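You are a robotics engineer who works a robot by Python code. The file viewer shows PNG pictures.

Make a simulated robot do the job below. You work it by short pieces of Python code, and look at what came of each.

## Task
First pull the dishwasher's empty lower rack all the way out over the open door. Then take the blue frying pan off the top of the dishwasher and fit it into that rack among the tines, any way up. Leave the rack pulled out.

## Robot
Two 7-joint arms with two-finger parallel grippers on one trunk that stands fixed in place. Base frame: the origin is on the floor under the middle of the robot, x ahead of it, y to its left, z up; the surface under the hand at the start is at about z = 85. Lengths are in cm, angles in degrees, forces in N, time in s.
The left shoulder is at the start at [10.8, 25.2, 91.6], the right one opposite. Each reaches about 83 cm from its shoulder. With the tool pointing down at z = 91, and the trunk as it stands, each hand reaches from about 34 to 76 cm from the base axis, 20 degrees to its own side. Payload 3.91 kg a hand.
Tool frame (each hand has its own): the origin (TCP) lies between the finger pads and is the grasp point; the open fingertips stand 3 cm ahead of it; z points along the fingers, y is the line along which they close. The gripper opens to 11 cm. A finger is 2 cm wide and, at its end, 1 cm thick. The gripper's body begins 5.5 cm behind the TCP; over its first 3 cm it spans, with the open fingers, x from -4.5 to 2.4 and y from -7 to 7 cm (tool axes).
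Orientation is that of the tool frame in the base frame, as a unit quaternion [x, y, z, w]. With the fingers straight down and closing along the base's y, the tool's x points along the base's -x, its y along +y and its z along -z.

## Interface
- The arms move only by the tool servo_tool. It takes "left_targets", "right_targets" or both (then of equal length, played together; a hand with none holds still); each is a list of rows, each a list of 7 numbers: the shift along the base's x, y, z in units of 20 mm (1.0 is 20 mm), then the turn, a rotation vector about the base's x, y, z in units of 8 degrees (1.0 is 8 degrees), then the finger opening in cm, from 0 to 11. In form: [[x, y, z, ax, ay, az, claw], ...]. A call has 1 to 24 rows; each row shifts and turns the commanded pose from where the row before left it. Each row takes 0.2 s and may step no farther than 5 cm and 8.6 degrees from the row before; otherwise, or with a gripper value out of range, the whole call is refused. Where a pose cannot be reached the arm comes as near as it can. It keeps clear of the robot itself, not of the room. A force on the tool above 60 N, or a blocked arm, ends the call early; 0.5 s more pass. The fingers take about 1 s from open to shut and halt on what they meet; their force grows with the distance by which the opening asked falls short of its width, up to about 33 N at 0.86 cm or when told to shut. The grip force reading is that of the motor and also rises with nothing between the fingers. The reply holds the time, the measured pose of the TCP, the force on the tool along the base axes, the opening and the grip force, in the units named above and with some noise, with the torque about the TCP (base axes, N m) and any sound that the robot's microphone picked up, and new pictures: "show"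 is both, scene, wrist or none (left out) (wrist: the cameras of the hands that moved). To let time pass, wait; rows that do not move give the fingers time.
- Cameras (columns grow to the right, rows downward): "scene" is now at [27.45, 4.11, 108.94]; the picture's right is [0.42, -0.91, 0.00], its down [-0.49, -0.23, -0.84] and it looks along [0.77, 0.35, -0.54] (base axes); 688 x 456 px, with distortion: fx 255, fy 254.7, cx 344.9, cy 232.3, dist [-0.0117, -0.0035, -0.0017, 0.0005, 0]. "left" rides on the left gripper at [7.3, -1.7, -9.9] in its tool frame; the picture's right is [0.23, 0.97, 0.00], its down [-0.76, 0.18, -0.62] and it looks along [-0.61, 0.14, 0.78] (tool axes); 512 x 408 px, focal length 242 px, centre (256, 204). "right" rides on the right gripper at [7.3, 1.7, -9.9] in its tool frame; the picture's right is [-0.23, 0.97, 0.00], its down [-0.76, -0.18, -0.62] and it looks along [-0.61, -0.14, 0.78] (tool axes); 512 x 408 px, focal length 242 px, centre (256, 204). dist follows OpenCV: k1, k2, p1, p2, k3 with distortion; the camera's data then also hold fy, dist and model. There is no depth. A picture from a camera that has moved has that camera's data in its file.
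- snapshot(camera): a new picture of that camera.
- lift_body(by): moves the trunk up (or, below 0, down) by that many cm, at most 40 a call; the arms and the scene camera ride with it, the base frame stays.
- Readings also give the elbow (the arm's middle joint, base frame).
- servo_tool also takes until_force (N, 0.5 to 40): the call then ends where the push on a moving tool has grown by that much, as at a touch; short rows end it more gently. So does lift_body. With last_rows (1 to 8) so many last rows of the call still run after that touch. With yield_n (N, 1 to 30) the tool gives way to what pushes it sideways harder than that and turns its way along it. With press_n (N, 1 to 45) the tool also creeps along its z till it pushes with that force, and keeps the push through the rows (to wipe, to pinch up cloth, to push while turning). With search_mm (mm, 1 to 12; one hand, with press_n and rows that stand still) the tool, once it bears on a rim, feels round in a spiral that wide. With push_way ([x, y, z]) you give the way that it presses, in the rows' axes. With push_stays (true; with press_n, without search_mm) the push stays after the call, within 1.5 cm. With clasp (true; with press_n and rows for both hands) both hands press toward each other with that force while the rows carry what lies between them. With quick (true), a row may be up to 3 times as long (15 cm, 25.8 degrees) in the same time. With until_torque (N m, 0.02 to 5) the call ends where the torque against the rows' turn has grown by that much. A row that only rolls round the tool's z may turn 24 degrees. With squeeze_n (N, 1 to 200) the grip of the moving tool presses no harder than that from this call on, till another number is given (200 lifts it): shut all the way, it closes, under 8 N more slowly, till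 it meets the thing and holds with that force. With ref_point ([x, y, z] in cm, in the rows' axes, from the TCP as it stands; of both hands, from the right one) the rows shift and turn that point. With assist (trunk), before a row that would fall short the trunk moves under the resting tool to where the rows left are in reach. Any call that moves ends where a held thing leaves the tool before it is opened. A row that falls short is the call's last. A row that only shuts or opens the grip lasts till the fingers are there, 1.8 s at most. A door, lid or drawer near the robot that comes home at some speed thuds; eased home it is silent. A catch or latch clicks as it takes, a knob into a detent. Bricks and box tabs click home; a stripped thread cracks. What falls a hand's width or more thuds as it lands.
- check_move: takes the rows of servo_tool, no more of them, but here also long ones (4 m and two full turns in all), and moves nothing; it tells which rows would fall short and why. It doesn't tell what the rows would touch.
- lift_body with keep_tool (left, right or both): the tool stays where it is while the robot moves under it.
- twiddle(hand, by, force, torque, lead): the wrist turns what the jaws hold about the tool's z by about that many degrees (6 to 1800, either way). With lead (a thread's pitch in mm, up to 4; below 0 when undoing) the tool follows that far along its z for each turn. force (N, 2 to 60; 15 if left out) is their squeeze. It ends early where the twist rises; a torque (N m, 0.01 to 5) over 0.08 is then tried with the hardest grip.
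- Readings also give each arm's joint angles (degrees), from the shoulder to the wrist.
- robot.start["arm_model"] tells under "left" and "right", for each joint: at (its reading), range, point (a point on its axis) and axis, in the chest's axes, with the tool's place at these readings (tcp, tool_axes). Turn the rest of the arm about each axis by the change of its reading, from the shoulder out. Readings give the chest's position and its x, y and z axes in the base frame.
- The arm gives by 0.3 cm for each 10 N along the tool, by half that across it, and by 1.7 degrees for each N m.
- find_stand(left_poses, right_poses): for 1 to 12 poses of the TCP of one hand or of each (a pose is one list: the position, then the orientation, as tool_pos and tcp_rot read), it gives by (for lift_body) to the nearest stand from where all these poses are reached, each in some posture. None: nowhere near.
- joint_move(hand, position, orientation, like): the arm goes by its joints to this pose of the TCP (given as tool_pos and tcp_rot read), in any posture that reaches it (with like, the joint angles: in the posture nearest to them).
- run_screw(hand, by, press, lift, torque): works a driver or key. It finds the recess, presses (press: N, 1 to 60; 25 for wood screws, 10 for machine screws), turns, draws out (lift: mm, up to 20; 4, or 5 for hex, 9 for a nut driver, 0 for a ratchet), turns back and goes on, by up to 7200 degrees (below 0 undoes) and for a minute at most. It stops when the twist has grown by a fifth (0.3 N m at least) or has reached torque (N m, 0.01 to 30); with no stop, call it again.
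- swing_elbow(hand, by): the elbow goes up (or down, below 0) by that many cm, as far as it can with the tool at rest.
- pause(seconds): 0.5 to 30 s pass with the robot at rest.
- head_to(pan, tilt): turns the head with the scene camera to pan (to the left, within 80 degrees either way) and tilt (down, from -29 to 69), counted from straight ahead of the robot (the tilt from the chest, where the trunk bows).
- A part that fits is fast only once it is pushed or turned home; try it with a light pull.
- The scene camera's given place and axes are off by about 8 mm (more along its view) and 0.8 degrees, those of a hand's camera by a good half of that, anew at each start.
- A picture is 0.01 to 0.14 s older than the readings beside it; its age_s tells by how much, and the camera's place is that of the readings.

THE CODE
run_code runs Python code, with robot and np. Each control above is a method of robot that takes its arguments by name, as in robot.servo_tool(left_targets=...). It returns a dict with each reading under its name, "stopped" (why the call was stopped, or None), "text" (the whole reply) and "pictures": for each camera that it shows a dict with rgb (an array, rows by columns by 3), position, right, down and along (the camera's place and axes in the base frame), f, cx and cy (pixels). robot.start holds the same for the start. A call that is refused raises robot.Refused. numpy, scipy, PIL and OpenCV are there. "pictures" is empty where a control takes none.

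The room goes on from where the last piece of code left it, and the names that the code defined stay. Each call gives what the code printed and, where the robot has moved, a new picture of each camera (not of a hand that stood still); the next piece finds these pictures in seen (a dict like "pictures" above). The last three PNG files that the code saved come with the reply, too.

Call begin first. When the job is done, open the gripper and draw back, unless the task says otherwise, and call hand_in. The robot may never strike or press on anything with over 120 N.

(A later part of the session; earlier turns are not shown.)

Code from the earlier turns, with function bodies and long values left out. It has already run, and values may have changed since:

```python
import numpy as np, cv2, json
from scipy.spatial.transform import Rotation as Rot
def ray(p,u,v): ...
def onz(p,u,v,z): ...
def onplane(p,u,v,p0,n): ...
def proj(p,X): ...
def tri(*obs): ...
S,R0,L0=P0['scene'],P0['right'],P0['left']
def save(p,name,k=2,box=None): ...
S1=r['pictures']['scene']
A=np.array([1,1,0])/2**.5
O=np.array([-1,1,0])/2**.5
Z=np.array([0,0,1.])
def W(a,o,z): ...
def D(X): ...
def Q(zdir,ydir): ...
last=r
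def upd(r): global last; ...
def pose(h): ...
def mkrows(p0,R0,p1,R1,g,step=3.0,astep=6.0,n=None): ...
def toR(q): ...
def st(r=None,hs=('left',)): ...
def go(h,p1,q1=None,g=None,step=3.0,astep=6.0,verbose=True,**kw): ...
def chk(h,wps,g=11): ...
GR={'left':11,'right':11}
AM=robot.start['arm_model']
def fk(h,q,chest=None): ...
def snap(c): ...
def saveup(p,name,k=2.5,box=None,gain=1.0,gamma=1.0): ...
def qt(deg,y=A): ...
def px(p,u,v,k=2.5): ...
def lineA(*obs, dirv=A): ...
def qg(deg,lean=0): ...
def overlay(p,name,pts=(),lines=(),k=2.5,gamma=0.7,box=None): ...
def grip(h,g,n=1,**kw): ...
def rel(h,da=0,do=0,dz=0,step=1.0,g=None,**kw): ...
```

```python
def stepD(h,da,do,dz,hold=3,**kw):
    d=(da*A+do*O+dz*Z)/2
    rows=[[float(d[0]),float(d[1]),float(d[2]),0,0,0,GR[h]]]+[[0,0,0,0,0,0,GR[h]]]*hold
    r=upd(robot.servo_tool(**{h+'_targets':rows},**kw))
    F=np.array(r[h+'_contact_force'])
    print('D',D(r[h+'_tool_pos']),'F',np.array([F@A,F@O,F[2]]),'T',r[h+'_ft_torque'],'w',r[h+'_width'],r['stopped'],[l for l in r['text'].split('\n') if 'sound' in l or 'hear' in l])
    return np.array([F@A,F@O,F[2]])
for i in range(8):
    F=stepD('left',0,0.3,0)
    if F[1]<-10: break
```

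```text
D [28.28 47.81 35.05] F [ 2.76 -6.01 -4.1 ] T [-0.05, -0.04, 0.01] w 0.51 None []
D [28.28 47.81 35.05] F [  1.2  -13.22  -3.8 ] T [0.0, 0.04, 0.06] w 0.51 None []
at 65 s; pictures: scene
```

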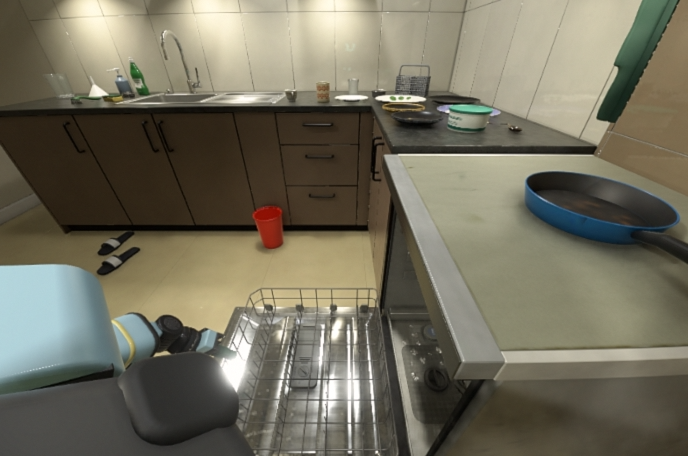

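```python
F=stepD('left',0,-0.5,-0.1)
grip('left',1.2,3)
grip('left',4,2)
p,R=pose('left')
go('left',p-8*R.as_matrix()[:,2],R,step=1,until_force=6)
```

```text
D [28.28 47.81 35.05] F [-0.28 -3.25 -0.4 ] T [-0.05, -0.09, -0.02] w 0.51 None []
left pos [29.56 60.9  35.15] D [28.26 47.97 35.15] zdirD [ 0.18 -0.57 -0.8 ] ydirD [ 0.    0.82 -0.58]
   F(a,o,z) [-0.85  0.14  0.4 ] T [0.0, -0.01, 0.01] w 1.17 gf 0.0 q [11.5, 50.4, 3.2, 58.5, 122.7, -42.5, -25.4] elbowD [ 2.6  59.47 71.65]
   t 66.5 stopped None ["left joints allow a turn about the tool's z of: [150.0, -210.0]"]
left pos [29.56 60.91 35.16] D [28.26 47.98 35.16] zdirD [ 0.18 -0.57 -0.8 ] ydirD [ 0.    0.82 -0.58]
   F(a,o,z) [ 0.   -0.42 -0.2 ] T [-0.02, 0.0, 0.01] w 3.99 gf 0.1 q [11.5, 50.4, 3.2, 58.5, 122.7, -42.5, -25.4] elbowD [ 2.6  59.47 71.65]
   t 67.5 stopped None ["left joints allow a turn about the tool's z of: [150.0, -210.0]"]
left pos [25.36 63.11 41.57] D [26.85 52.5  41.57] zdirD [ 0.18 -0.57 -0.8 ] ydirD [ 0.    0.82 -0.58]
   F(a,o,z) [ 0.21 -0.64 -0.3 ] T [0.01, -0.01, 0.01] w 3.99 gf 0.0 q [-9.2, 54.0, 18.6, 70.9, 126.9, -43.4, -23.3] elbowD [ 0.3  64.18 76.97]
   t 71.2 stopped None ["left joints allow a turn about the tool's z of: [150.0, -210.0]"]
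at 71 s; pictures: scene, left
```

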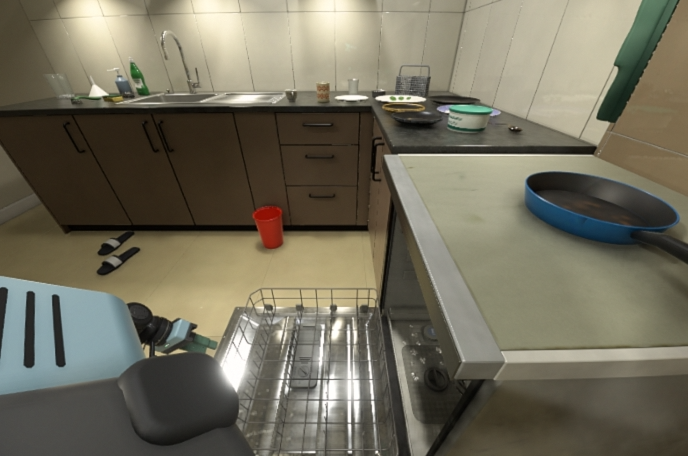

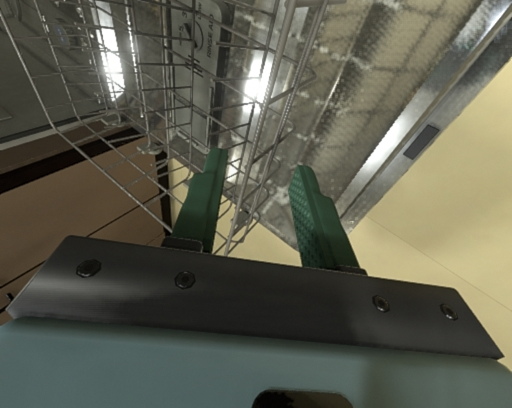

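```python
go('left',W(22,42,58),qg(20,0),g=11)
go('left',W(17,24,55),Q(-Z,O))
V1=snap('left'); saveup(V1,'v1',2.5,gamma=0.8)
go('left',W(10,24,45),Q(-Z+0.25*A,O))
V2=snap('left'); saveup(V2,'v2',2.5,gamma=0.8)
S3=snap('scene'); saveup(S3,'s3',5,box=(210,270,420,456),gamma=0.8)
```

```text
left pos [29.29 52.32 57.79] D [22.   42.09 57.79] zdirD [ 0.01 -0.34 -0.94] ydirD [ 0.    0.94 -0.34]
   F(a,o,z) [ 0.35 -0.21 -0.6 ] T [0.02, -0.03, 0.0] w 11.0 gf 0.0 q [-48.8, 61.3, 59.6, 118.6, 91.1, -50.3, 39.5] elbowD [ 1.53 66.86 89.65]
   t 73.1 stopped None ["left joints allow a turn about the tool's z of: [210.0, -130.0]"]
left pos [38.44 35.9  55.28] D [16.86 24.01 55.28] zdirD [ 0.  0. -1.] ydirD [-0.  1.  0.]
   F(a,o,z) [-0.57  0.    0.2 ] T [-0.01, 0.01, 0.0] w 11.0 gf 0.1 q [-44.4, 106.2, 48.1, 126.2, 67.3, -60.0, 103.3] elbowD [20.18 49.92 90.59]
   t 75.0 stopped None ["left joints allow a turn about the tool's z of: [300.0, -70.0]"]
left pos [33.57 31.17 44.95] D [10.07 24.11 44.95] zdirD [ 0.24  0.   -0.97] ydirD [-0.  1.  0.]
   F(a,o,z) [-0.28 -1.13  0.  ] T [-0.02, 0.01, -0.01] w 11.0 gf 0.1 q [-60.8, 129.1, 36.2, 125.9, 27.8, -61.6, 149.4] elbowD [22.54 38.3  84.99]
   t 76.5 stopped None ["left joints allow a turn about the tool's z of: [340.0, -20.0]"]
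at 76 s; pictures: scene, left, v1.png, v2.png, s3.png
```

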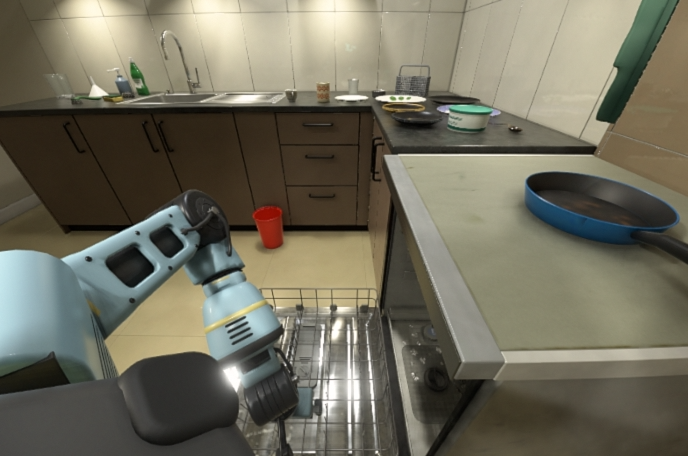

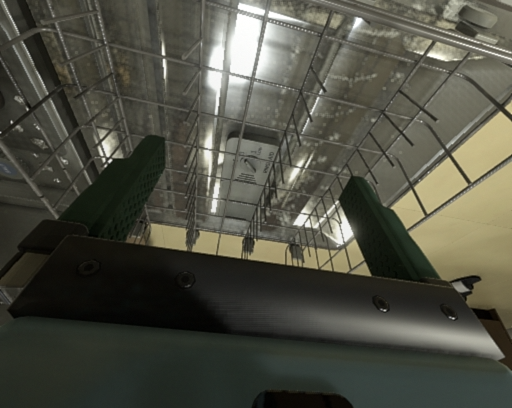

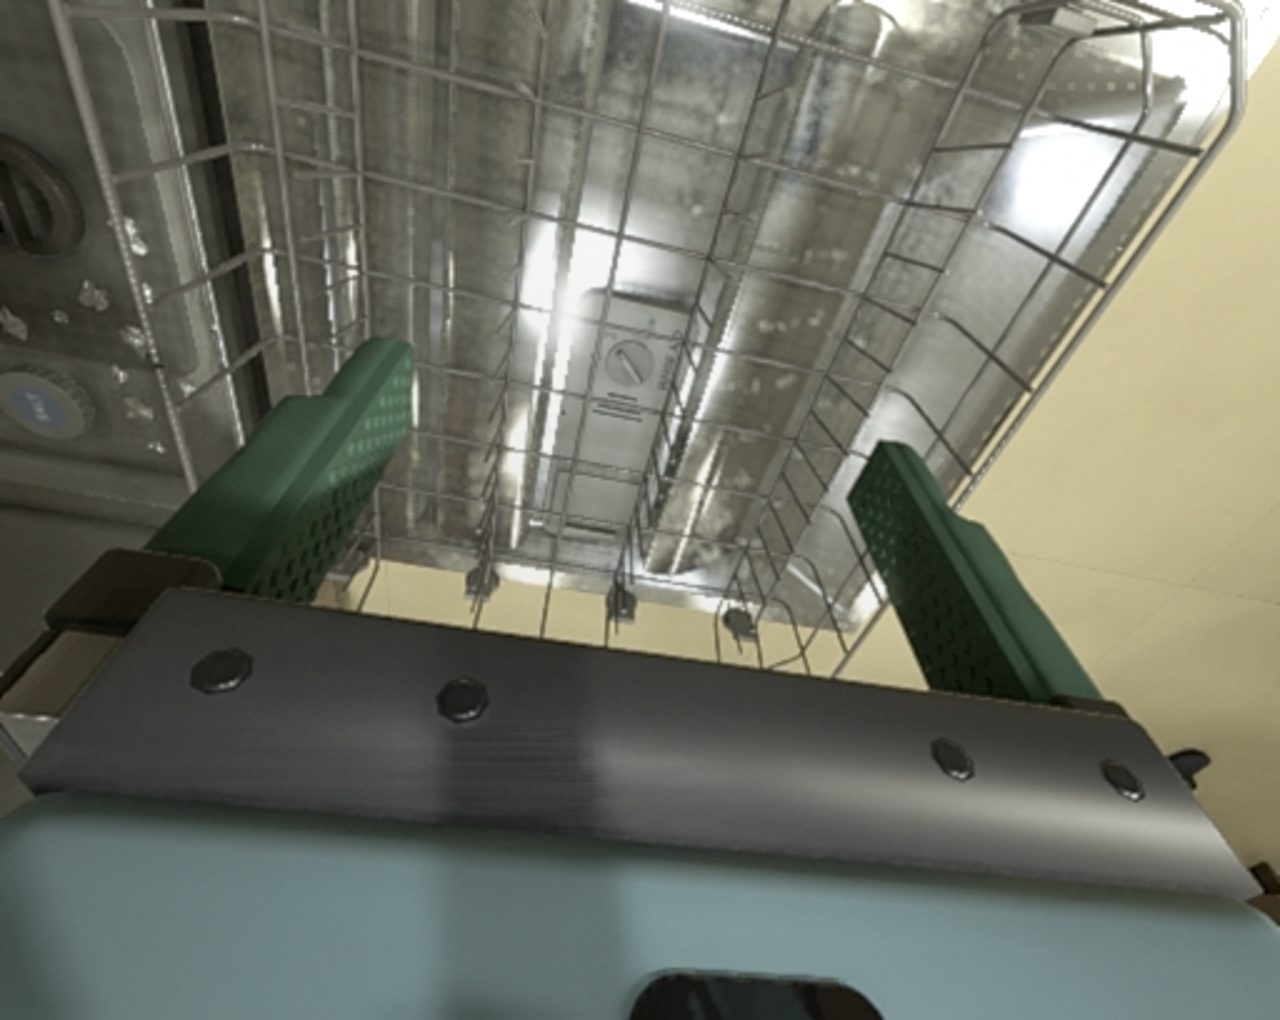

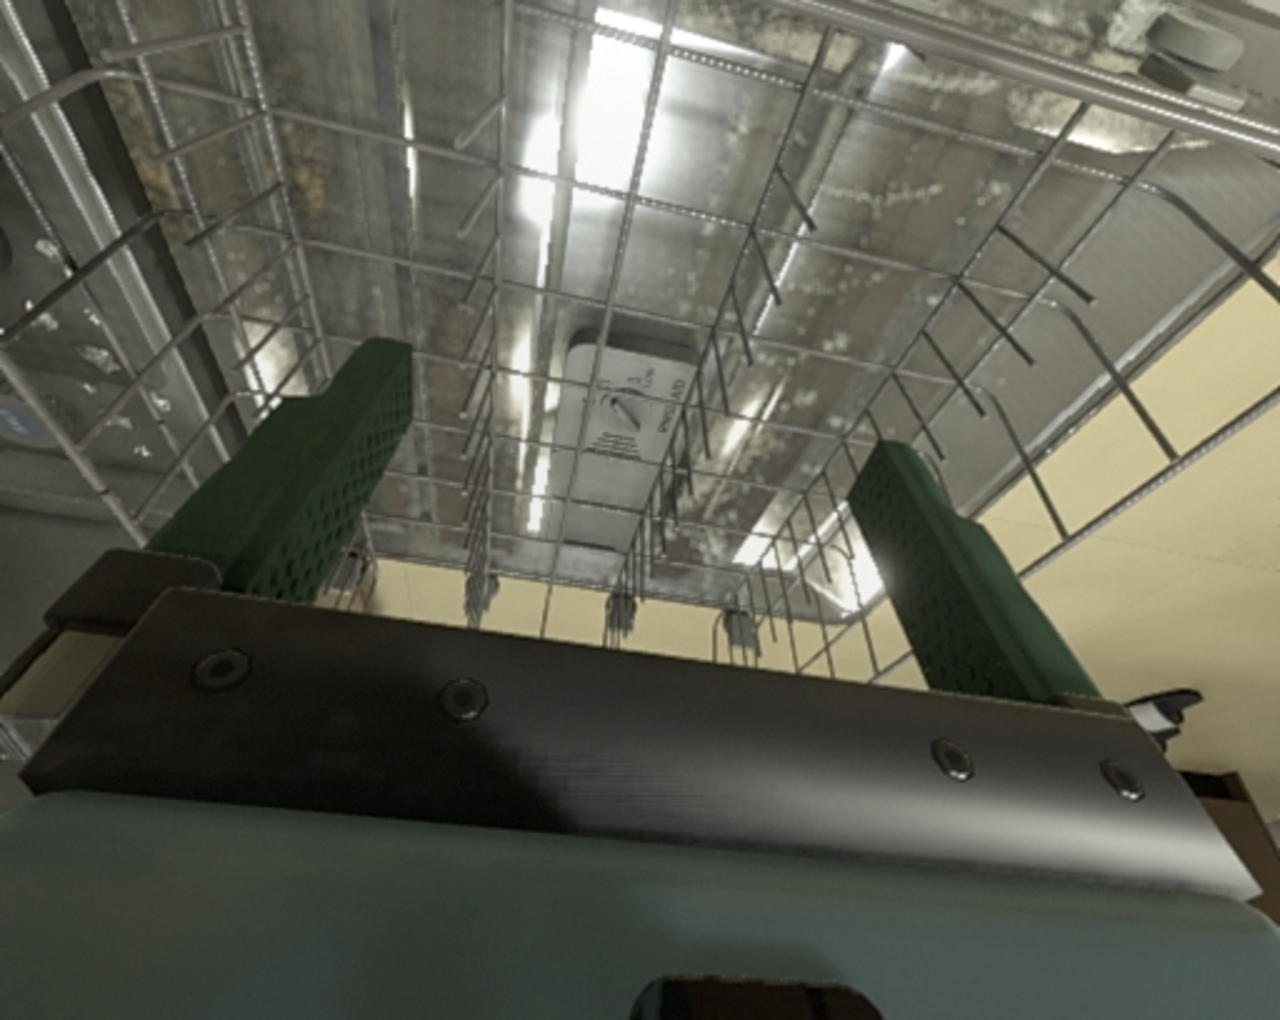

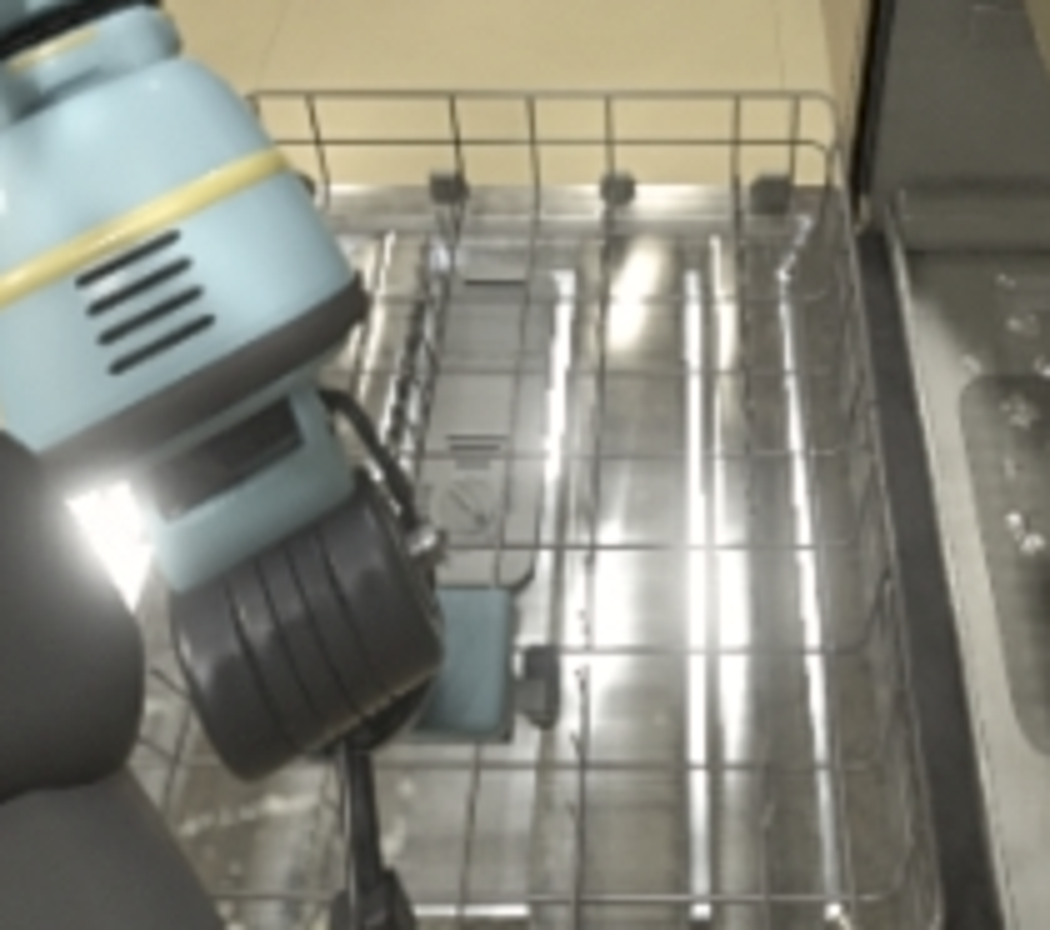

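```python
go('left',W(24,30,52),Q(-Z,A+0.01*O))
go('left',W(27,36,46),qt(8))
V3=snap('left'); saveup(V3,'v3',2.5,gamma=0.8)
go('left',W(27,47,45),qt(25))
V4=snap('left'); saveup(V4,'v4',2.5,gamma=0.8)
```

```text
left pos [39.36 44.92 51.72] D [23.89 29.74 51.72] zdirD [ 0.   -0.01 -1.  ] ydirD [ 1.    0.04 -0.  ]
   F(a,o,z) [ 0.07  0.92 -0.4 ] T [0.03, -0.02, 0.02] w 11.0 gf 0.0 q [-22.7, 147.2, -14.4, 113.0, 28.4, -0.8, 73.6] elbowD [ 21.43  31.12 101.11]
   t 80.2 stopped None ['left hand out of reach, approached as far as the arm can: row 16 (row 16: joint 2 at its end (1 is at the shoulder); short by 0.4 cm and 2.0 degrees)', "left joints allow a turn about the tool's z of: [240.0, -170.0]"]
left pos [37.22 51.4  45.95] D [26.95 35.84 45.95] zdirD [ 0.   -0.14 -0.99] ydirD [1. 0. 0.]
   F(a,o,z) [ 0.85  0.71 -0.5 ] T [-0.06, 0.04, 0.03] w 11.0 gf 0.2 q [-30.1, 126.4, -9.0, 99.8, 18.5, 3.0, 63.0] elbowD [22.56 41.78 95.27]
   t 81.6 stopped None ["left joints allow a turn about the tool's z of: [320.0, -160.0]"]
left pos [29.31 59.49 44.96] D [27.08 47.15 44.96] zdirD [-0.   -0.42 -0.91] ydirD [ 1. -0. -0.]
   F(a,o,z) [-0.78 -0.35  0.2 ] T [0.01, 0.04, -0.01] w 11.0 gf 0.1 q [-13.0, 96.6, -20.7, 85.1, 9.8, 24.7, 44.2] elbowD [16.   56.82 91.08]
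   t 82.8 stopped None ["left joints allow a turn about the tool's z of: [230.0, -160.0]"]
at 83 s; pictures: scene, left, v3.png, v4.png
```

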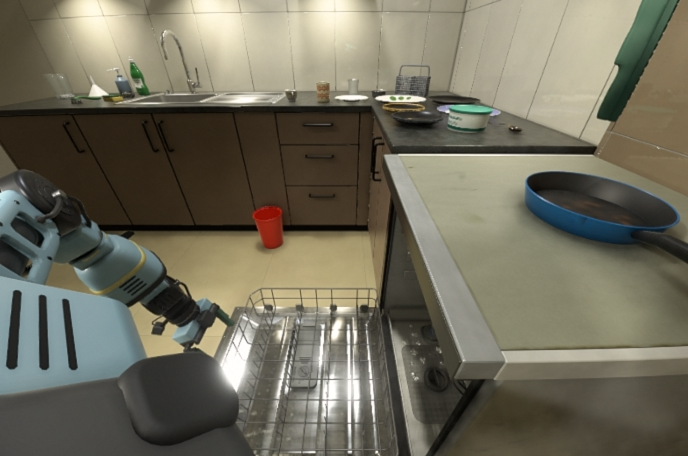

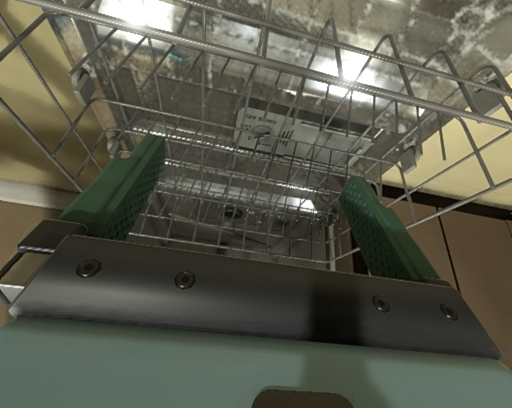

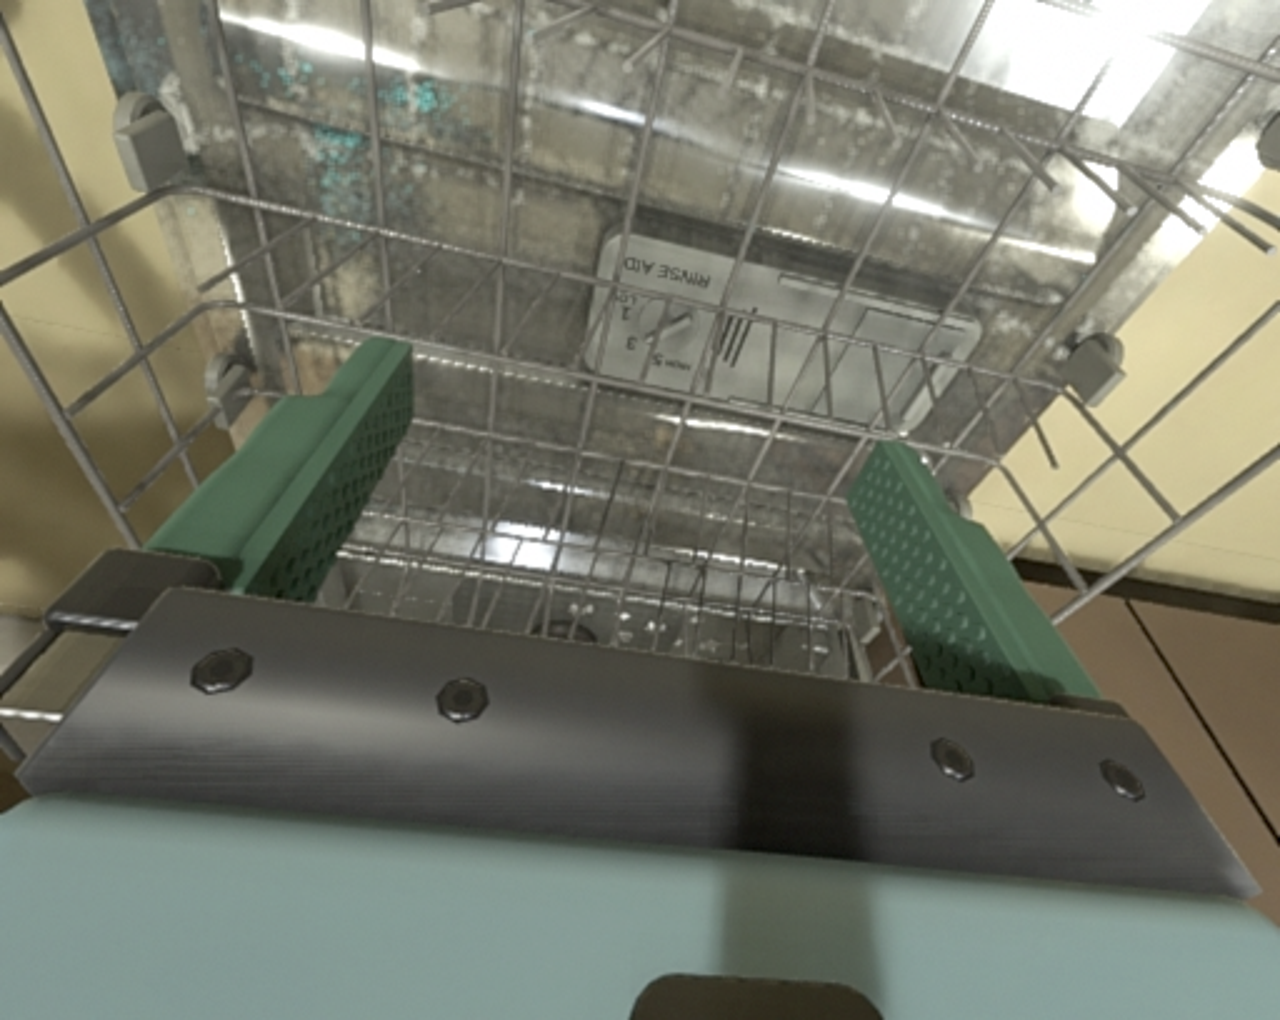

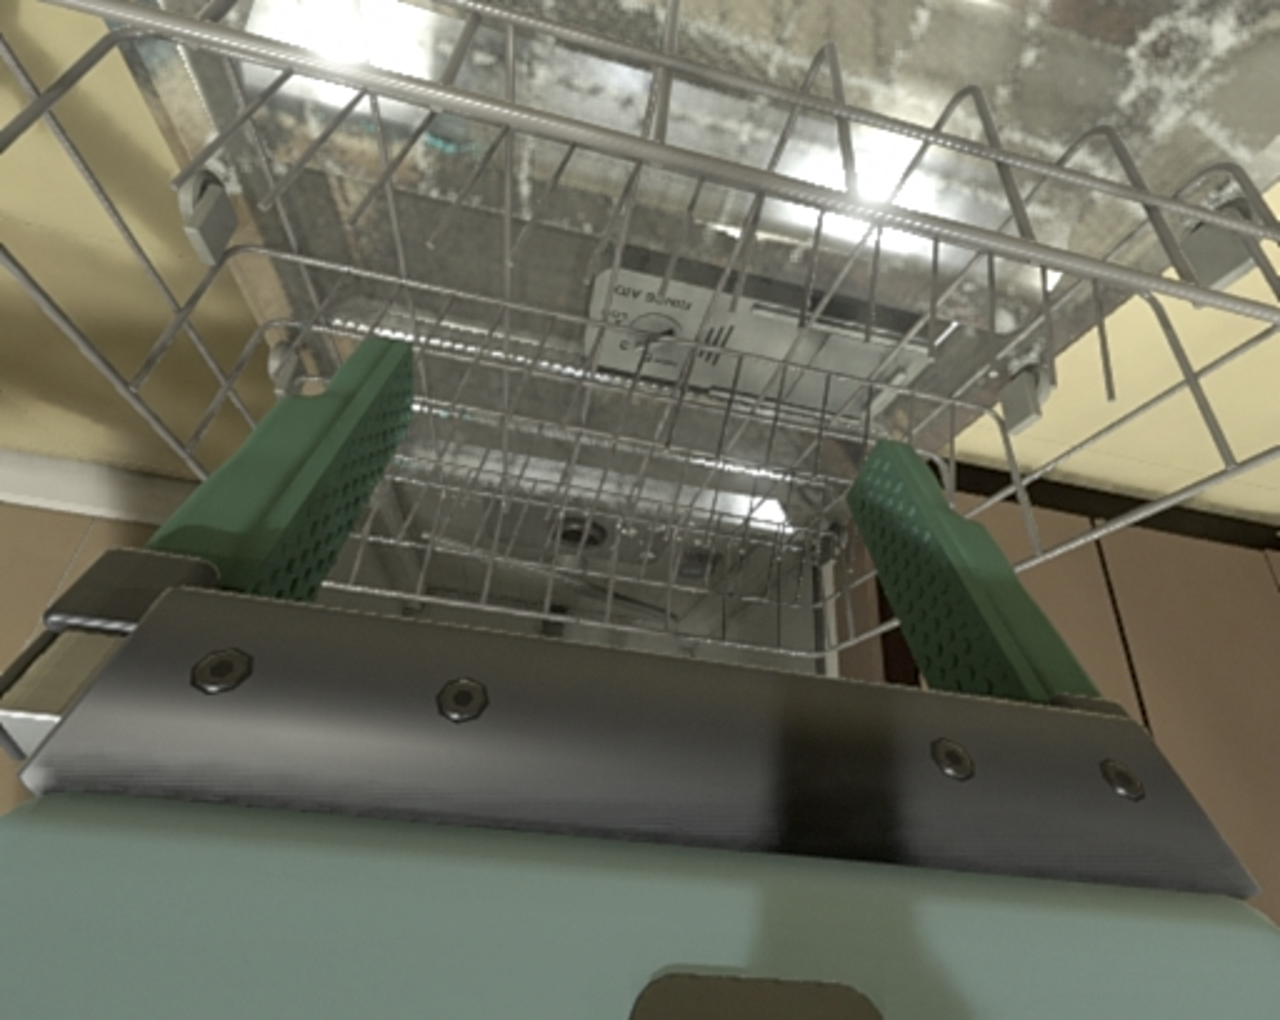

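```python
def T(*o):
    X,e=tri(*[px(*a) for a in o]); return D(X),e
print('r4 t1 tip',T((V2,1095,302),(V4,175,185)))
print('r4 t1 base',T((V2,1000,228),(V4,290,72)))
print('r4 t2 tip',T((V2,1030,362),(V4,265,208)))
print('r4 t2 base',T((V2,960,282),(V4,362,92)))
print('r4 t3 tip',T((V2,983,415),(V4,355,222)))
print('r4 t4 tip',T((V2,941,460),(V4,432,245)))
print('r3 t1 tip',T((V2,812,230),(V3,200,288)))
print('r3 t1 base',T((V2,778,168),(V3,310,220)))
print('r3 t2 base',T((V2,755,230),(V3,382,232)))
for nm,pts,z in [('r4 base',[(1000,228),(960,282),(923,330),(892,373),(866,410)],24.3),('r3 base',[(778,168),(755,230),(733,285)],24.3),('r2 base',[(502,100),(498,175),(496,240)],24.3),('r1 base',[(243,32),(262,112),(280,185)],24.3),
  ('r4 tip',[(1095,302),(1030,362),(983,415),(941,460)],32.5),('r3 tip',[(812,230),(778,303),(750,363),(727,413),(708,458)],32.5),('r2 tip',[(458,147),(461,236),(465,302)],32.5),('r1 tip',[(105,55),(152,163),(187,243)],32.5),('mid wire',[(660,50),(632,198),(604,308)],24.3),
  ('cross',[(660,50),(632,198),(606,307),(592,382)],24.3)]:
    print(nm,[tuple(np.round(D(onz(*px(V2,u,v),z))[:2],1)) for u,v in pts])
print('V3 r3 last',D(onz(*px(V3,1055,466),32.5)),D(onz(*px(V3,1020,385),24.3)))
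print('V4 r4 last',D(onz(*px(V4,1111,398),32.5)),D(onz(*px(V4,1097,285),24.3)))
```

```text
r4 t1 tip (array([ 9.74, 40.31, 32.19]), [0.19, 0.19])
r4 t1 base (array([11.03, 40.27, 24.21]), [0.12, 0.12])
r4 t2 tip (array([12.73, 40.12, 32.06]), [0.18, 0.18])
r4 t2 base (array([13.94, 40.22, 24.16]), [0.14, 0.14])
r4 t3 tip (array([15.92, 40.35, 31.88]), [0.22, 0.22])
r4 t4 tip (array([18.86, 40.24, 32.02]), [0.18, 0.18])
r3 t1 tip (array([ 9.79, 29.44, 31.87]), [0.01, 0.01])
r3 t1 base (array([11.  , 29.43, 24.06]), [0.03, 0.03])
r3 t2 base (array([14.21, 29.52, 23.52]), [0.08, 0.08])
r4 base [(np.float64(10.9), np.float64(40.3)), (np.float64(13.8), np.float64(40.2)), (np.float64(16.7), np.float64(40.1)), (np.float64(19.7), np.float64(40.0)), (np.float64(22.7), np.float64(40.0))]
r3 base [(np.float64(10.9), np.float64(29.3)), (np.float64(13.8), np.float64(29.4)), (np.float64(16.8), np.float64(29.3))]
r2 base [(np.float64(11.2), np.float64(17.3)), (np.float64(14.3), np.float64(17.3)), (np.float64(17.4), np.float64(17.3))]
r1 base [(np.float64(11.3), np.float64(7.2)), (np.float64(14.1), np.float64(7.2)), (np.float64(17.2), np.float64(7.2))]
r4 tip [(np.float64(9.5), np.float64(40.2)), (np.float64(12.3), np.float64(39.8)), (np.float64(15.3), np.float64(39.9)), (np.float64(18.3), np.float64(39.9))]
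r3 tip [(np.float64(9.5), np.float64(29.2)), (np.float64(12.4), np.float64(29.2)), (np.float64(15.3), np.float64(29.2)), (np.float64(18.1), np.float64(29.2)), (np.float64(21.2), np.float64(29.3))]
r2 tip [(np.float64(9.8), np.float64(17.5)), (np.float64(12.7), np.float64(17.5)), (np.float64(15.4), np.float64(17.7))]
r1 tip [(np.float64(9.8), np.float64(7.4)), (np.float64(12.7), np.float64(7.6)), (np.float64(15.5), np.float64(7.7))]
mid wire [(np.float64(8.0), np.float64(23.3)), (np.float64(13.8), np.float64(23.4)), (np.float64(19.8), np.float64(23.1))]
cross [(np.float64(8.0), np.float64(23.3)), (np.float64(13.8), np.float64(23.4)), (np.float64(19.7), np.float64(23.2)), (np.float64(25.0), np.float64(23.3))]
V3 r3 last [48.41 30.2  32.5 ] [50.61 29.74 24.3 ]
V4 r4 last [48.3  40.98 32.5 ] [50.46 40.4  24.3 ]
at 83 s; pictures: none, as the robot has not moved
```

```python
X_=np.array([1.,0,0]);Y_=np.array([0,1.,0])
def qf(tilt,yaw):
    f=np.array([np.cos(np.radians(yaw)),np.sin(np.radians(yaw)),0]);t=np.radians(tilt)
    return Q(-Z*np.cos(t)+f*np.sin(t),np.cross(Z,f))
chk('right',[([66,-4,104],qf(30,10))])
chk('right',[([66,-4,104],qf(30,10)),([70,-22,100],qf(45,45))])
```

```text
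every row is in reach
right hand would fall short: row 8 (row 8: joint 7 at its end (1 is at the shoulder); short by 4.1 cm and 9.0 degrees; another posture of the arm reaches the last pose; with assist the robot looks for a place from which the rows are in reach)
at 83 s; pictures: scene
```

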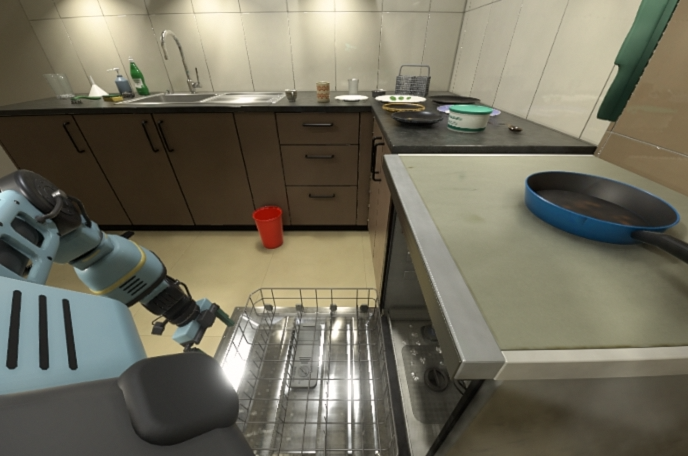

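```python
go('right',[66,-4,104],qf(30,10))
R1=snap('right'); saveup(R1,'r1',2.5,gamma=0.8)
chk('right',[([66,-12,101],qf(15,15))])
```

```text
right pos [ 65.91  -3.86 104.2 ] D [  8.17 -23.53 104.2 ] zdirD [ 0.41 -0.29 -0.86] ydirD [ 0.57  0.82 -0.  ]
   F(a,o,z) [1.27 0.14 1.  ] T [0.01, 0.02, 0.0] w 10.96 gf 0.1 q [159.8, 10.2, -84.2, 63.2, -89.9, 90.9, -135.9] elbowD [-27.65 -22.22 108.14]
   t 84.5 stopped None ["right joints allow a turn about the tool's z of: [310.0, -30.0]"]
every row is in reach
at 85 s; pictures: scene, right, r1.png
```

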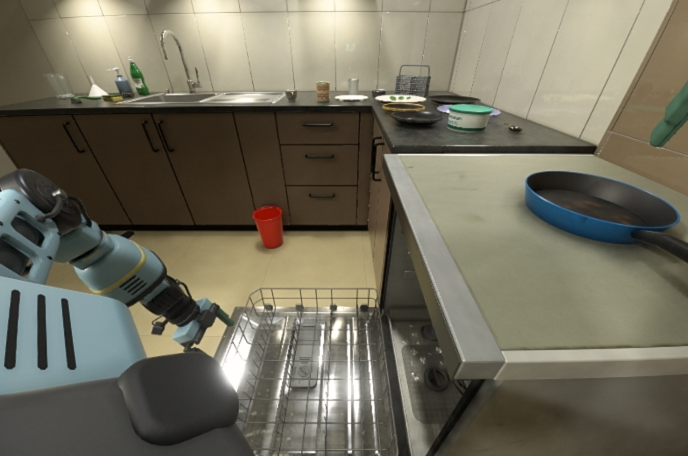

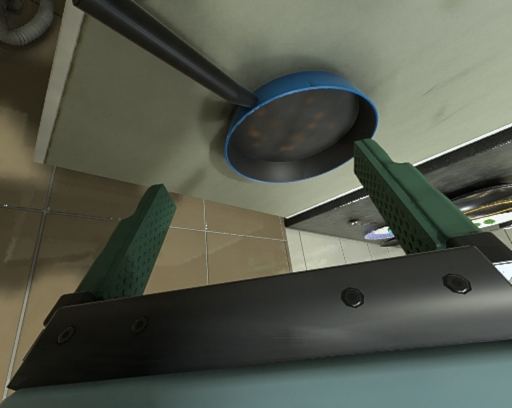

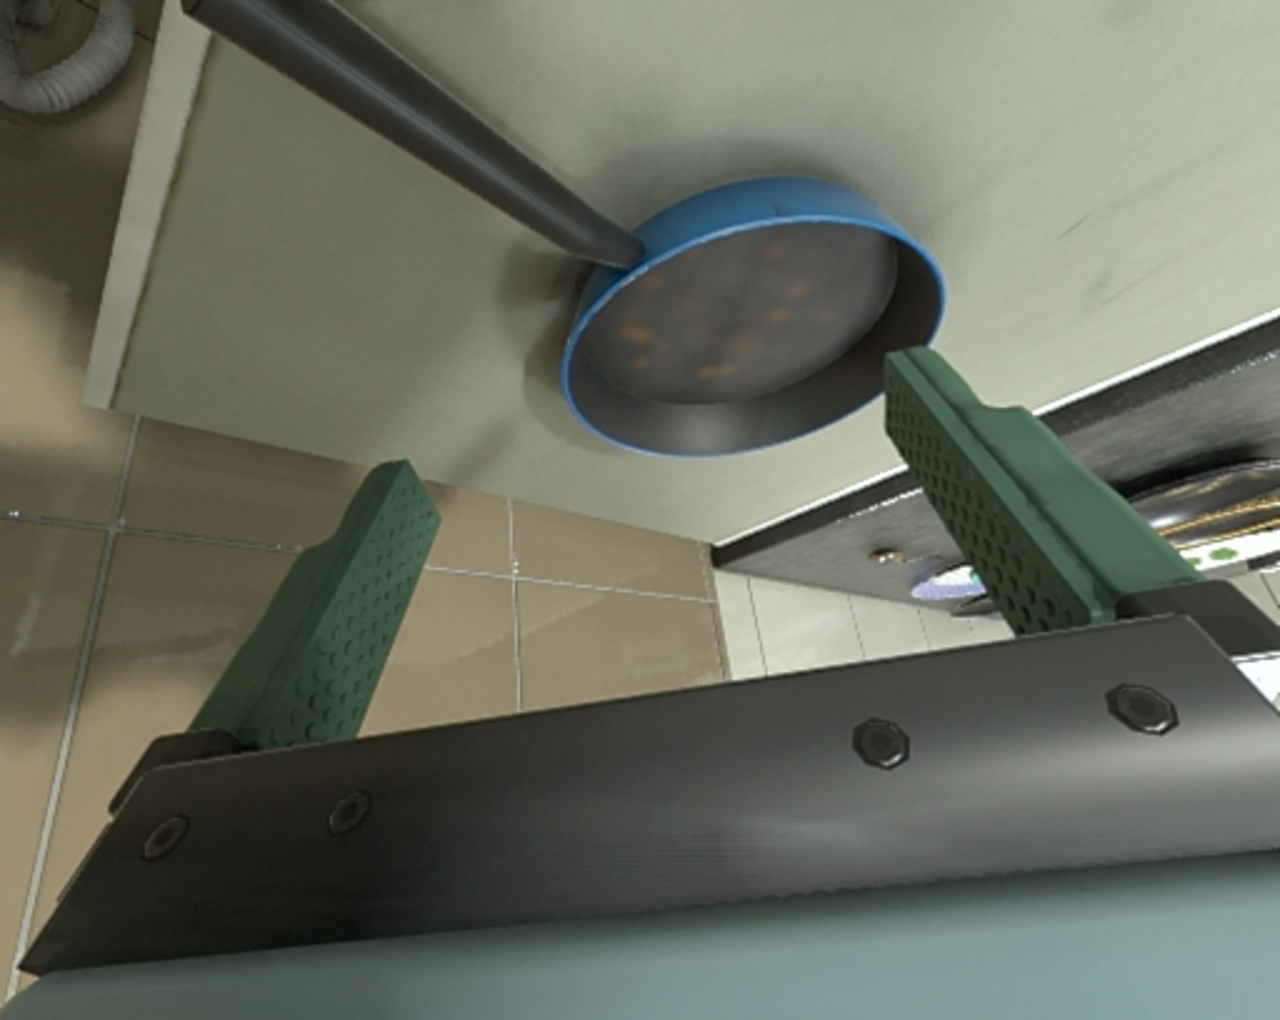

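```python
go('right',[66,-12,101],qf(15,15))
R2=snap('right'); saveup(R2,'r2',2.5,gamma=0.8)
chk('right',[([68,-22,96],qf(45,40))])
chk('right',[([72,-16,96],qf(40,25))])
chk('right',[([60,-20,96],qf(42,25))])
```

```text
right pos [ 66.07 -12.28 101.  ] D [  2.33 -29.59 101.  ] zdirD [ 0.23 -0.13 -0.97] ydirD [0.5  0.87 0.  ]
   F(a,o,z) [ 0.   -0.42  0.2 ] T [0.0, -0.02, 0.02] w 10.96 gf 0.1 q [156.2, 16.6, -83.5, 58.9, -82.7, 101.1, -150.5] elbowD [-29.96 -25.04 106.04]
   t 85.6 stopped None ["right joints allow a turn about the tool's z of: [320.0, -20.0]"]
right hand would fall short: row 3 (row 3: joint 7 at its end (1 is at the shoulder); short by 0.8 cm and 3.0 degrees; another posture of the arm reaches the last pose; with assist the robot looks for a place from which the rows are in reach)
every row is in reach
every row is in reach
at 86 s; pictures: scene, right, r2.png
```

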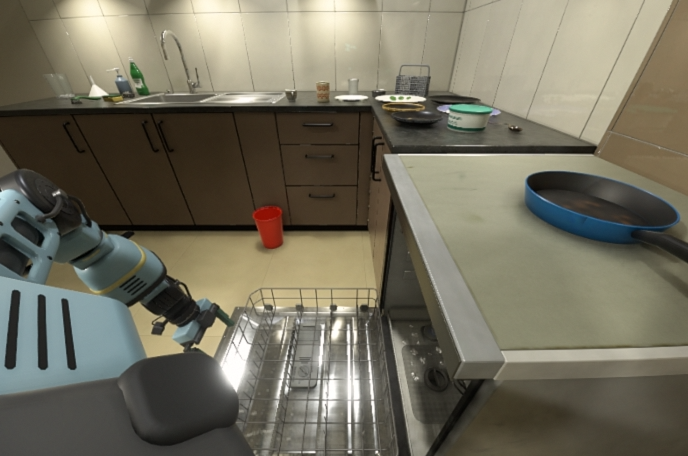

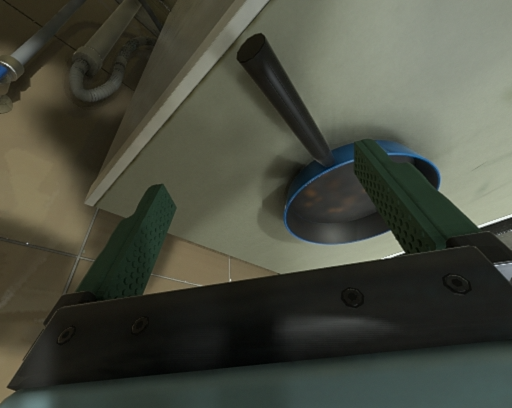

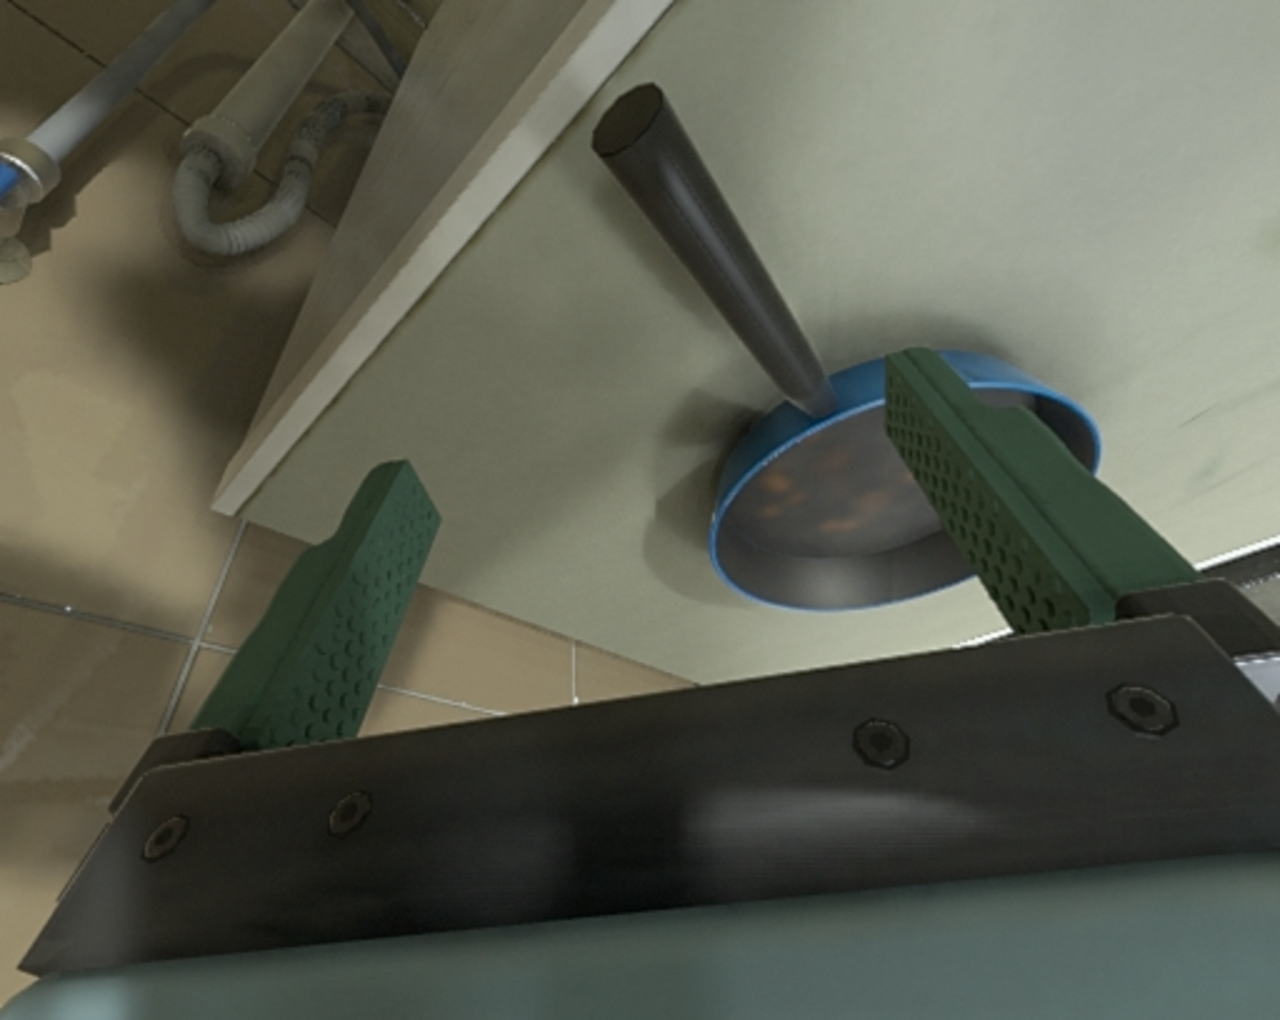

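```python
from scipy.optimize import least_squares
rimR1=[(565,370),(580,322),(640,272),(720,232),(810,217),(890,232),(935,268),(943,300),(870,402),(790,441),(700,457),(620,445),(575,412)]
rimR2=[(713,535),(730,495),(790,443),(860,408),(990,385),(1060,398),(1098,432),(1095,465),(960,580),(900,602),(830,611),(770,605),(728,582)]
rimS=[(1051,372),(1070,348),(1130,343),(1220,356),(1300,386),(1350,422),(1352,442),(1310,457),(1240,452),(1160,430),(1090,402)]
def circ_res(x,obs):
    out=[]
    for p,pts,k in obs:
        for u,v in pts:
            X=onz(*px(p,u,v,k),x[2]); o=np.array(p['position'])
            d=(X-o)/np.linalg.norm(X-o)
            rad=X[:2]-x[:2]; n=np.linalg.norm(rad); tang=np.array([-rad[1],rad[0],0])/n
            m=np.cross(tang,d); m/=np.linalg.norm(m)
            out.append((n-x[3])*abs(m[:2]@rad/n))
    return np.array(out)
for obs in ([(R1,rimR1,2.5),(R2,rimR2,2.5)],[(R1,rimR1,2.5),(R2,rimR2,2.5),(S1,rimS,2)]):
    s=least_squares(circ_res,[87,4,88,10.3],args=(obs,)); print(s.x,D(s.x[:3]),np.std(s.fun))
for z in (87.5,88,88.5,89):
    s=least_squares(lambda x:circ_res(np.array([x[0],x[1],z,x[2]]),[(R1,rimR1,2.5)]),[87,4,10.3]); print(z,s.x,np.std(s.fun))
print('handle end',T((R2,628,119),(R0,190*2.5,216*2.5)),tri(px(R2,628,119),(S,581,243)))
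print('handle root',T((R2,818,402),(R1,632,252)))
print('corner',T((R2,243,520),(R1,112,410)))
```

```text
[83.21  3.36 89.85 10.25] [ 25.51 -30.65  89.85] 0.0852685072376681
[84.72  4.04 88.78 10.78] [ 27.05 -31.24  88.78] 0.17170775258558946
87.5 [86.67  4.27 11.49] 0.07435284686638971
88 [85.92  4.08 11.22] 0.07262210088429304
88.5 [85.18  3.88 10.96] 0.07089135491002281
89 [84.43  3.69 10.69] 0.06916060893775233
handle end (array([ -0.28, -26.74,  92.64]), [0.19, 0.19]) (array([ 62.8 , -11.91,  90.95]), [0.23, 0.23])
handle root (array([ 15.86, -29.48,  88.02]), [0.01, 0.01])
corner (array([  0.47, -56.56,  87.71]), [0.24, 0.24])
at 86 s; pictures: none, as the robot has not moved
```

```python
inn=[(620,385),(660,399),(700,403),(750,396),(800,378),(860,335),(893,285)]
outb=[(650,218),(720,188),(790,178),(850,192)]
c=np.array([84.6,3.75])
print('inner',[round(np.linalg.norm(onz(*px(R1,u,v),85.4)[:2]-c),2) for u,v in inn])
print('outer',[round(np.linalg.norm(onz(*px(R1,u,v),85.1)[:2]-c),2) for u,v in outb])
s=least_squares(lambda x:np.r_[circ_res(np.array([x[0],x[1],x[2],x[3]]),[(R1,rimR1,2.5)]),circ_res(np.array([x[0],x[1],85.4,x[4]]),[(R1,inn,2.5)]),circ_res(np.array([x[0],x[1],85.1,x[4]+0.25]),[(R1,outb,2.5)])],[85,4,89,10.7,9]);print(s.x,np.std(s.fun))
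def ik(h,p,Rm,q0,chest=None,wq=1e-3):
    lo,hi=np.array(AM[h]['range']).T
    def f(q):
        t,T_,_=fk(h,q,chest)
        return np.r_[t-p,Rot.from_matrix(T_@Rm.T).as_rotvec()*30,(q-q0)*wq]
    s=least_squares(f,np.clip(q0,lo+1.1,hi-1.1),bounds=(lo+1,hi-1),max_nfev=60)
    return s.x,np.linalg.norm(s.fun[:6])
PC=np.array([84.7,3.8,89.0]);PR=10.7
def rimpose(ang,flare,flip,depth=0.3,pc=None):
    pc=PC if pc is None else pc
    rad=np.array([np.cos(np.radians(ang)),np.sin(np.radians(ang)),0]);f=np.radians(flare)
    z=-Z*np.cos(f)-rad*np.sin(f); y=(rad*np.cos(f)-Z*np.sin(f))*flip
    return pc+rad*(PR-0.15)+z*depth,Rot.from_quat(Q(z,y))
for ang in (135,150,165,180):
  for flip in (1,-1):
    p,Rr=rimpose(ang,18,flip)
    print(ang,flip,p,robot.find_stand(left_poses=[list(p)+list(Rr.as_quat())])['text'])
```

```text
inner [np.float64(9.16), np.float64(8.97), np.float64(8.98), np.float64(8.86), np.float64(8.82), np.float64(8.84), np.float64(9.16)]
outer [np.float64(9.66), np.float64(9.61), np.float64(9.66), np.float64(9.57)]
[84.34  3.65 89.06 10.66  9.15] 0.05898002615191675
135 1 [77.31 11.19 88.71] by: None
135 -1 [77.31 11.19 88.71] by: None
150 1 [75.64  9.03 88.71] by: None
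150 -1 [75.64  9.03 88.71] by: None
165 1 [74.6   6.51 88.71] by: None
165 -1 [74.6   6.51 88.71] by: None
180 1 [74.24  3.8  88.71] by: None
180 -1 [74.24  3.8  88.71] by: None
at 86 s; pictures: scene
```

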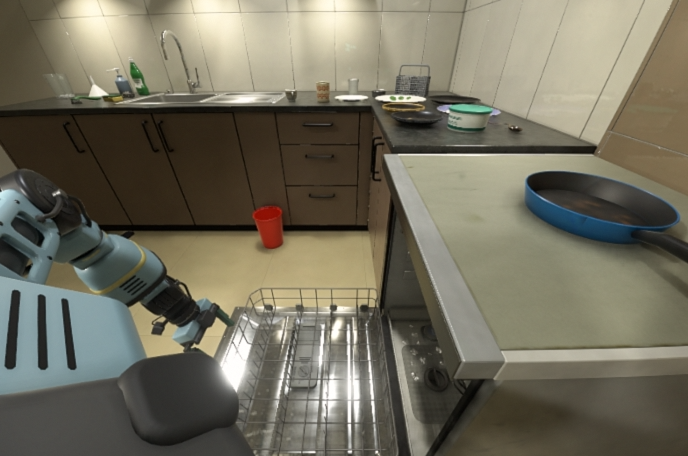

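```python
PC=np.array([84.4,3.7,89.05]);PR=10.66
def rimpose(ang,flare,flip,depth=0.3,pc=None,lean=0):
    pc=PC if pc is None else pc
    rad=np.array([np.cos(np.radians(ang)),np.sin(np.radians(ang)),0]);f=np.radians(flare);tan=np.cross(Z,rad)
    z=-Z*np.cos(f)-rad*np.sin(f); y=(rad*np.cos(f)-Z*np.sin(f))*flip
    l=np.radians(lean); z2=z*np.cos(l)-tan*np.sin(l)
    return pc+rad*(PR-0.15)+z*depth,Rot.from_quat(Q(z2,y))
rng=np.random.default_rng(0)
for ang,lean in ((135,0),(150,0),(135,20),(150,20)):
  for flip in (1,-1):
    p,Rr=rimpose(ang,17,flip,lean=lean)
    best=[]
    for q0 in ([150,10,-80,40,80,-90,0],[150,10,80,40,-80,-90,0],[130,0,0,40,0,90,0]):
        q,e=ik('left',p,Rr.as_matrix(),np.array(q0,float))
        best.append((round(e,2),np.round(q),np.round(fk('left',q)[2][3])))
    print(ang,lean,flip,robot.find_stand(left_poses=[list(p)+list(Rr.as_quat())])['text'])
    for b in best: print('    ',*b)
```

```text
135 0 1 by: None
     0.73 [142.  -4. -68.  11.  80. -90.  61.] [43. 20. 99.]
     0.73 [142. -14.  66.  11. -55. -92.  51.] [43. 20. 99.]
     0.73 [ 144.   -4.  -87.   11.  -81.   88. -119.] [43. 20. 99.]
135 0 -1 by: None
     0.73 [ 144.   -4.  -84.   11.   95.  -88. -119.] [43. 20. 99.]
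     14.58 [ 168.  -22.  146.   73. -101.  -62.  171.] [ 37.  14. 109.]
     0.73 [144.  -4. -83.  11. -86.  89.  61.] [43. 20. 99.]
150 0 1 by: None
     0.0 [141.   2. -76.  30.  84. -90.  89.] [43. 23. 99.]
     0.67 [145. -14.  84.   3. -76. -89.  72.] [ 43.  20. 100.]
     0.0 [143.   2. -83.  30. -89.  88. -91.] [43. 24. 99.]
150 0 -1 by: None
     0.0 [142.   2. -78.  30.  86. -89. -91.] [43. 23. 99.]
     0.0 [ 133.  -22.   39.   30.  -35. -101. -116.] [42. 15. 95.]
     0.0 [133. -22.  39.  30. 145. 101.  64.] [42. 15. 95.]
135 20 1 by: None
     0.0 [141.   6. -80.  43.  71. -86.  84.] [43. 26. 98.]
     2.05 [144. -16.  76.   3. -81. -81.  61.] [ 42.  19. 100.]
     0.0 [144.   7. -90.  43. -99.  82. -95.] [ 43.  26. 100.]
135 20 -1 by: None
     0.0 [144.   7. -88.  43.  79. -83. -95.] [43. 26. 99.]
     14.74 [ 168.  -22.  146.   71. -101.  -48.  171.] [ 37.  14. 109.]
     0.0 [124. -22.  19.  43. 150.  99.  51.] [42. 14. 91.]
150 20 1 by: None
     0.0 [139.   1. -74.  42.  60. -94. 100.] [44. 23. 97.]
     1.93 [144. -20.  73.   3. -85. -85.  79.] [ 42.  17. 100.]
     0.0 [146.   2. -94.  42. -99.  86. -77.] [ 43.  23. 100.]
150 20 -1 by: None
     0.0 [145.   2. -91.  42.  77. -88. -77.] [ 43.  23. 100.]
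     0.0 [ 123.  -22.    7.   42.  -27. -103. -109.] [42. 13. 91.]
     0.0 [123. -22.   7.  42. 153. 103.  71.] [42. 13. 91.]
at 86 s; pictures: scene
```

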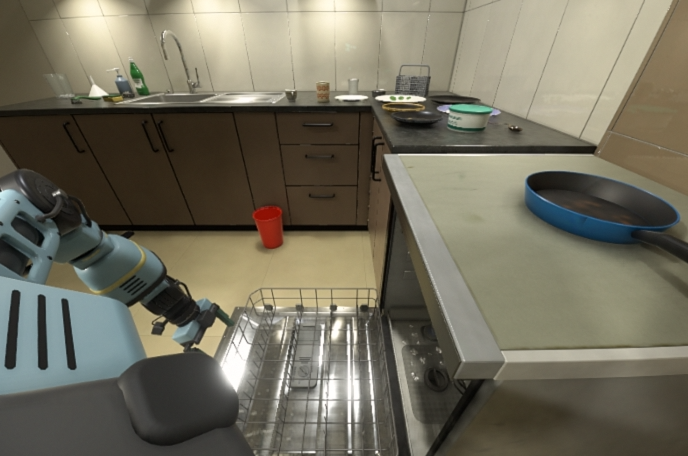

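```python
chk('right',[([54,-26,104],qf(20,5))])
chk('left',[(W(28,36,70),qt(10)),(W(28,28,100),qf(20,-10))])
pG,RG=rimpose(150,17,1,lean=10)
for p in ([50,45,102],[58,32,103],[68,17,101]):
    for q0 in ([110,50,-70,90,70,-90,80],):
        q,e=ik('left',np.array(p,float),RG.as_matrix(),np.array(q0,float)); print(p,round(e,2),np.round(q),np.round(fk('left',q)[2][[3,5]]))
print(RG.as_matrix())
```

```text
every row is in reach
every row is in reach
[50, 45, 102] 0.0 [ 159.   69.  -74.   95.   95. -114.   89.] [[ 23.  55.  99.]
 [ 44.  45. 120.]]
[58, 32, 103] 0.0 [ 151.   46.  -67.   86.   89. -114.  101.] [[ 34.  48. 101.]
 [ 52.  32. 121.]]
[68, 17, 101] 0.0 [ 146.   18.  -64.   60.   73. -110.  100.] [[ 42.  33. 102.]
 [ 62.  17. 119.]]
[[-0.45 -0.83  0.34]
 [-0.88  0.48  0.01]
 [-0.17 -0.29 -0.94]]
at 86 s; pictures: scene
```

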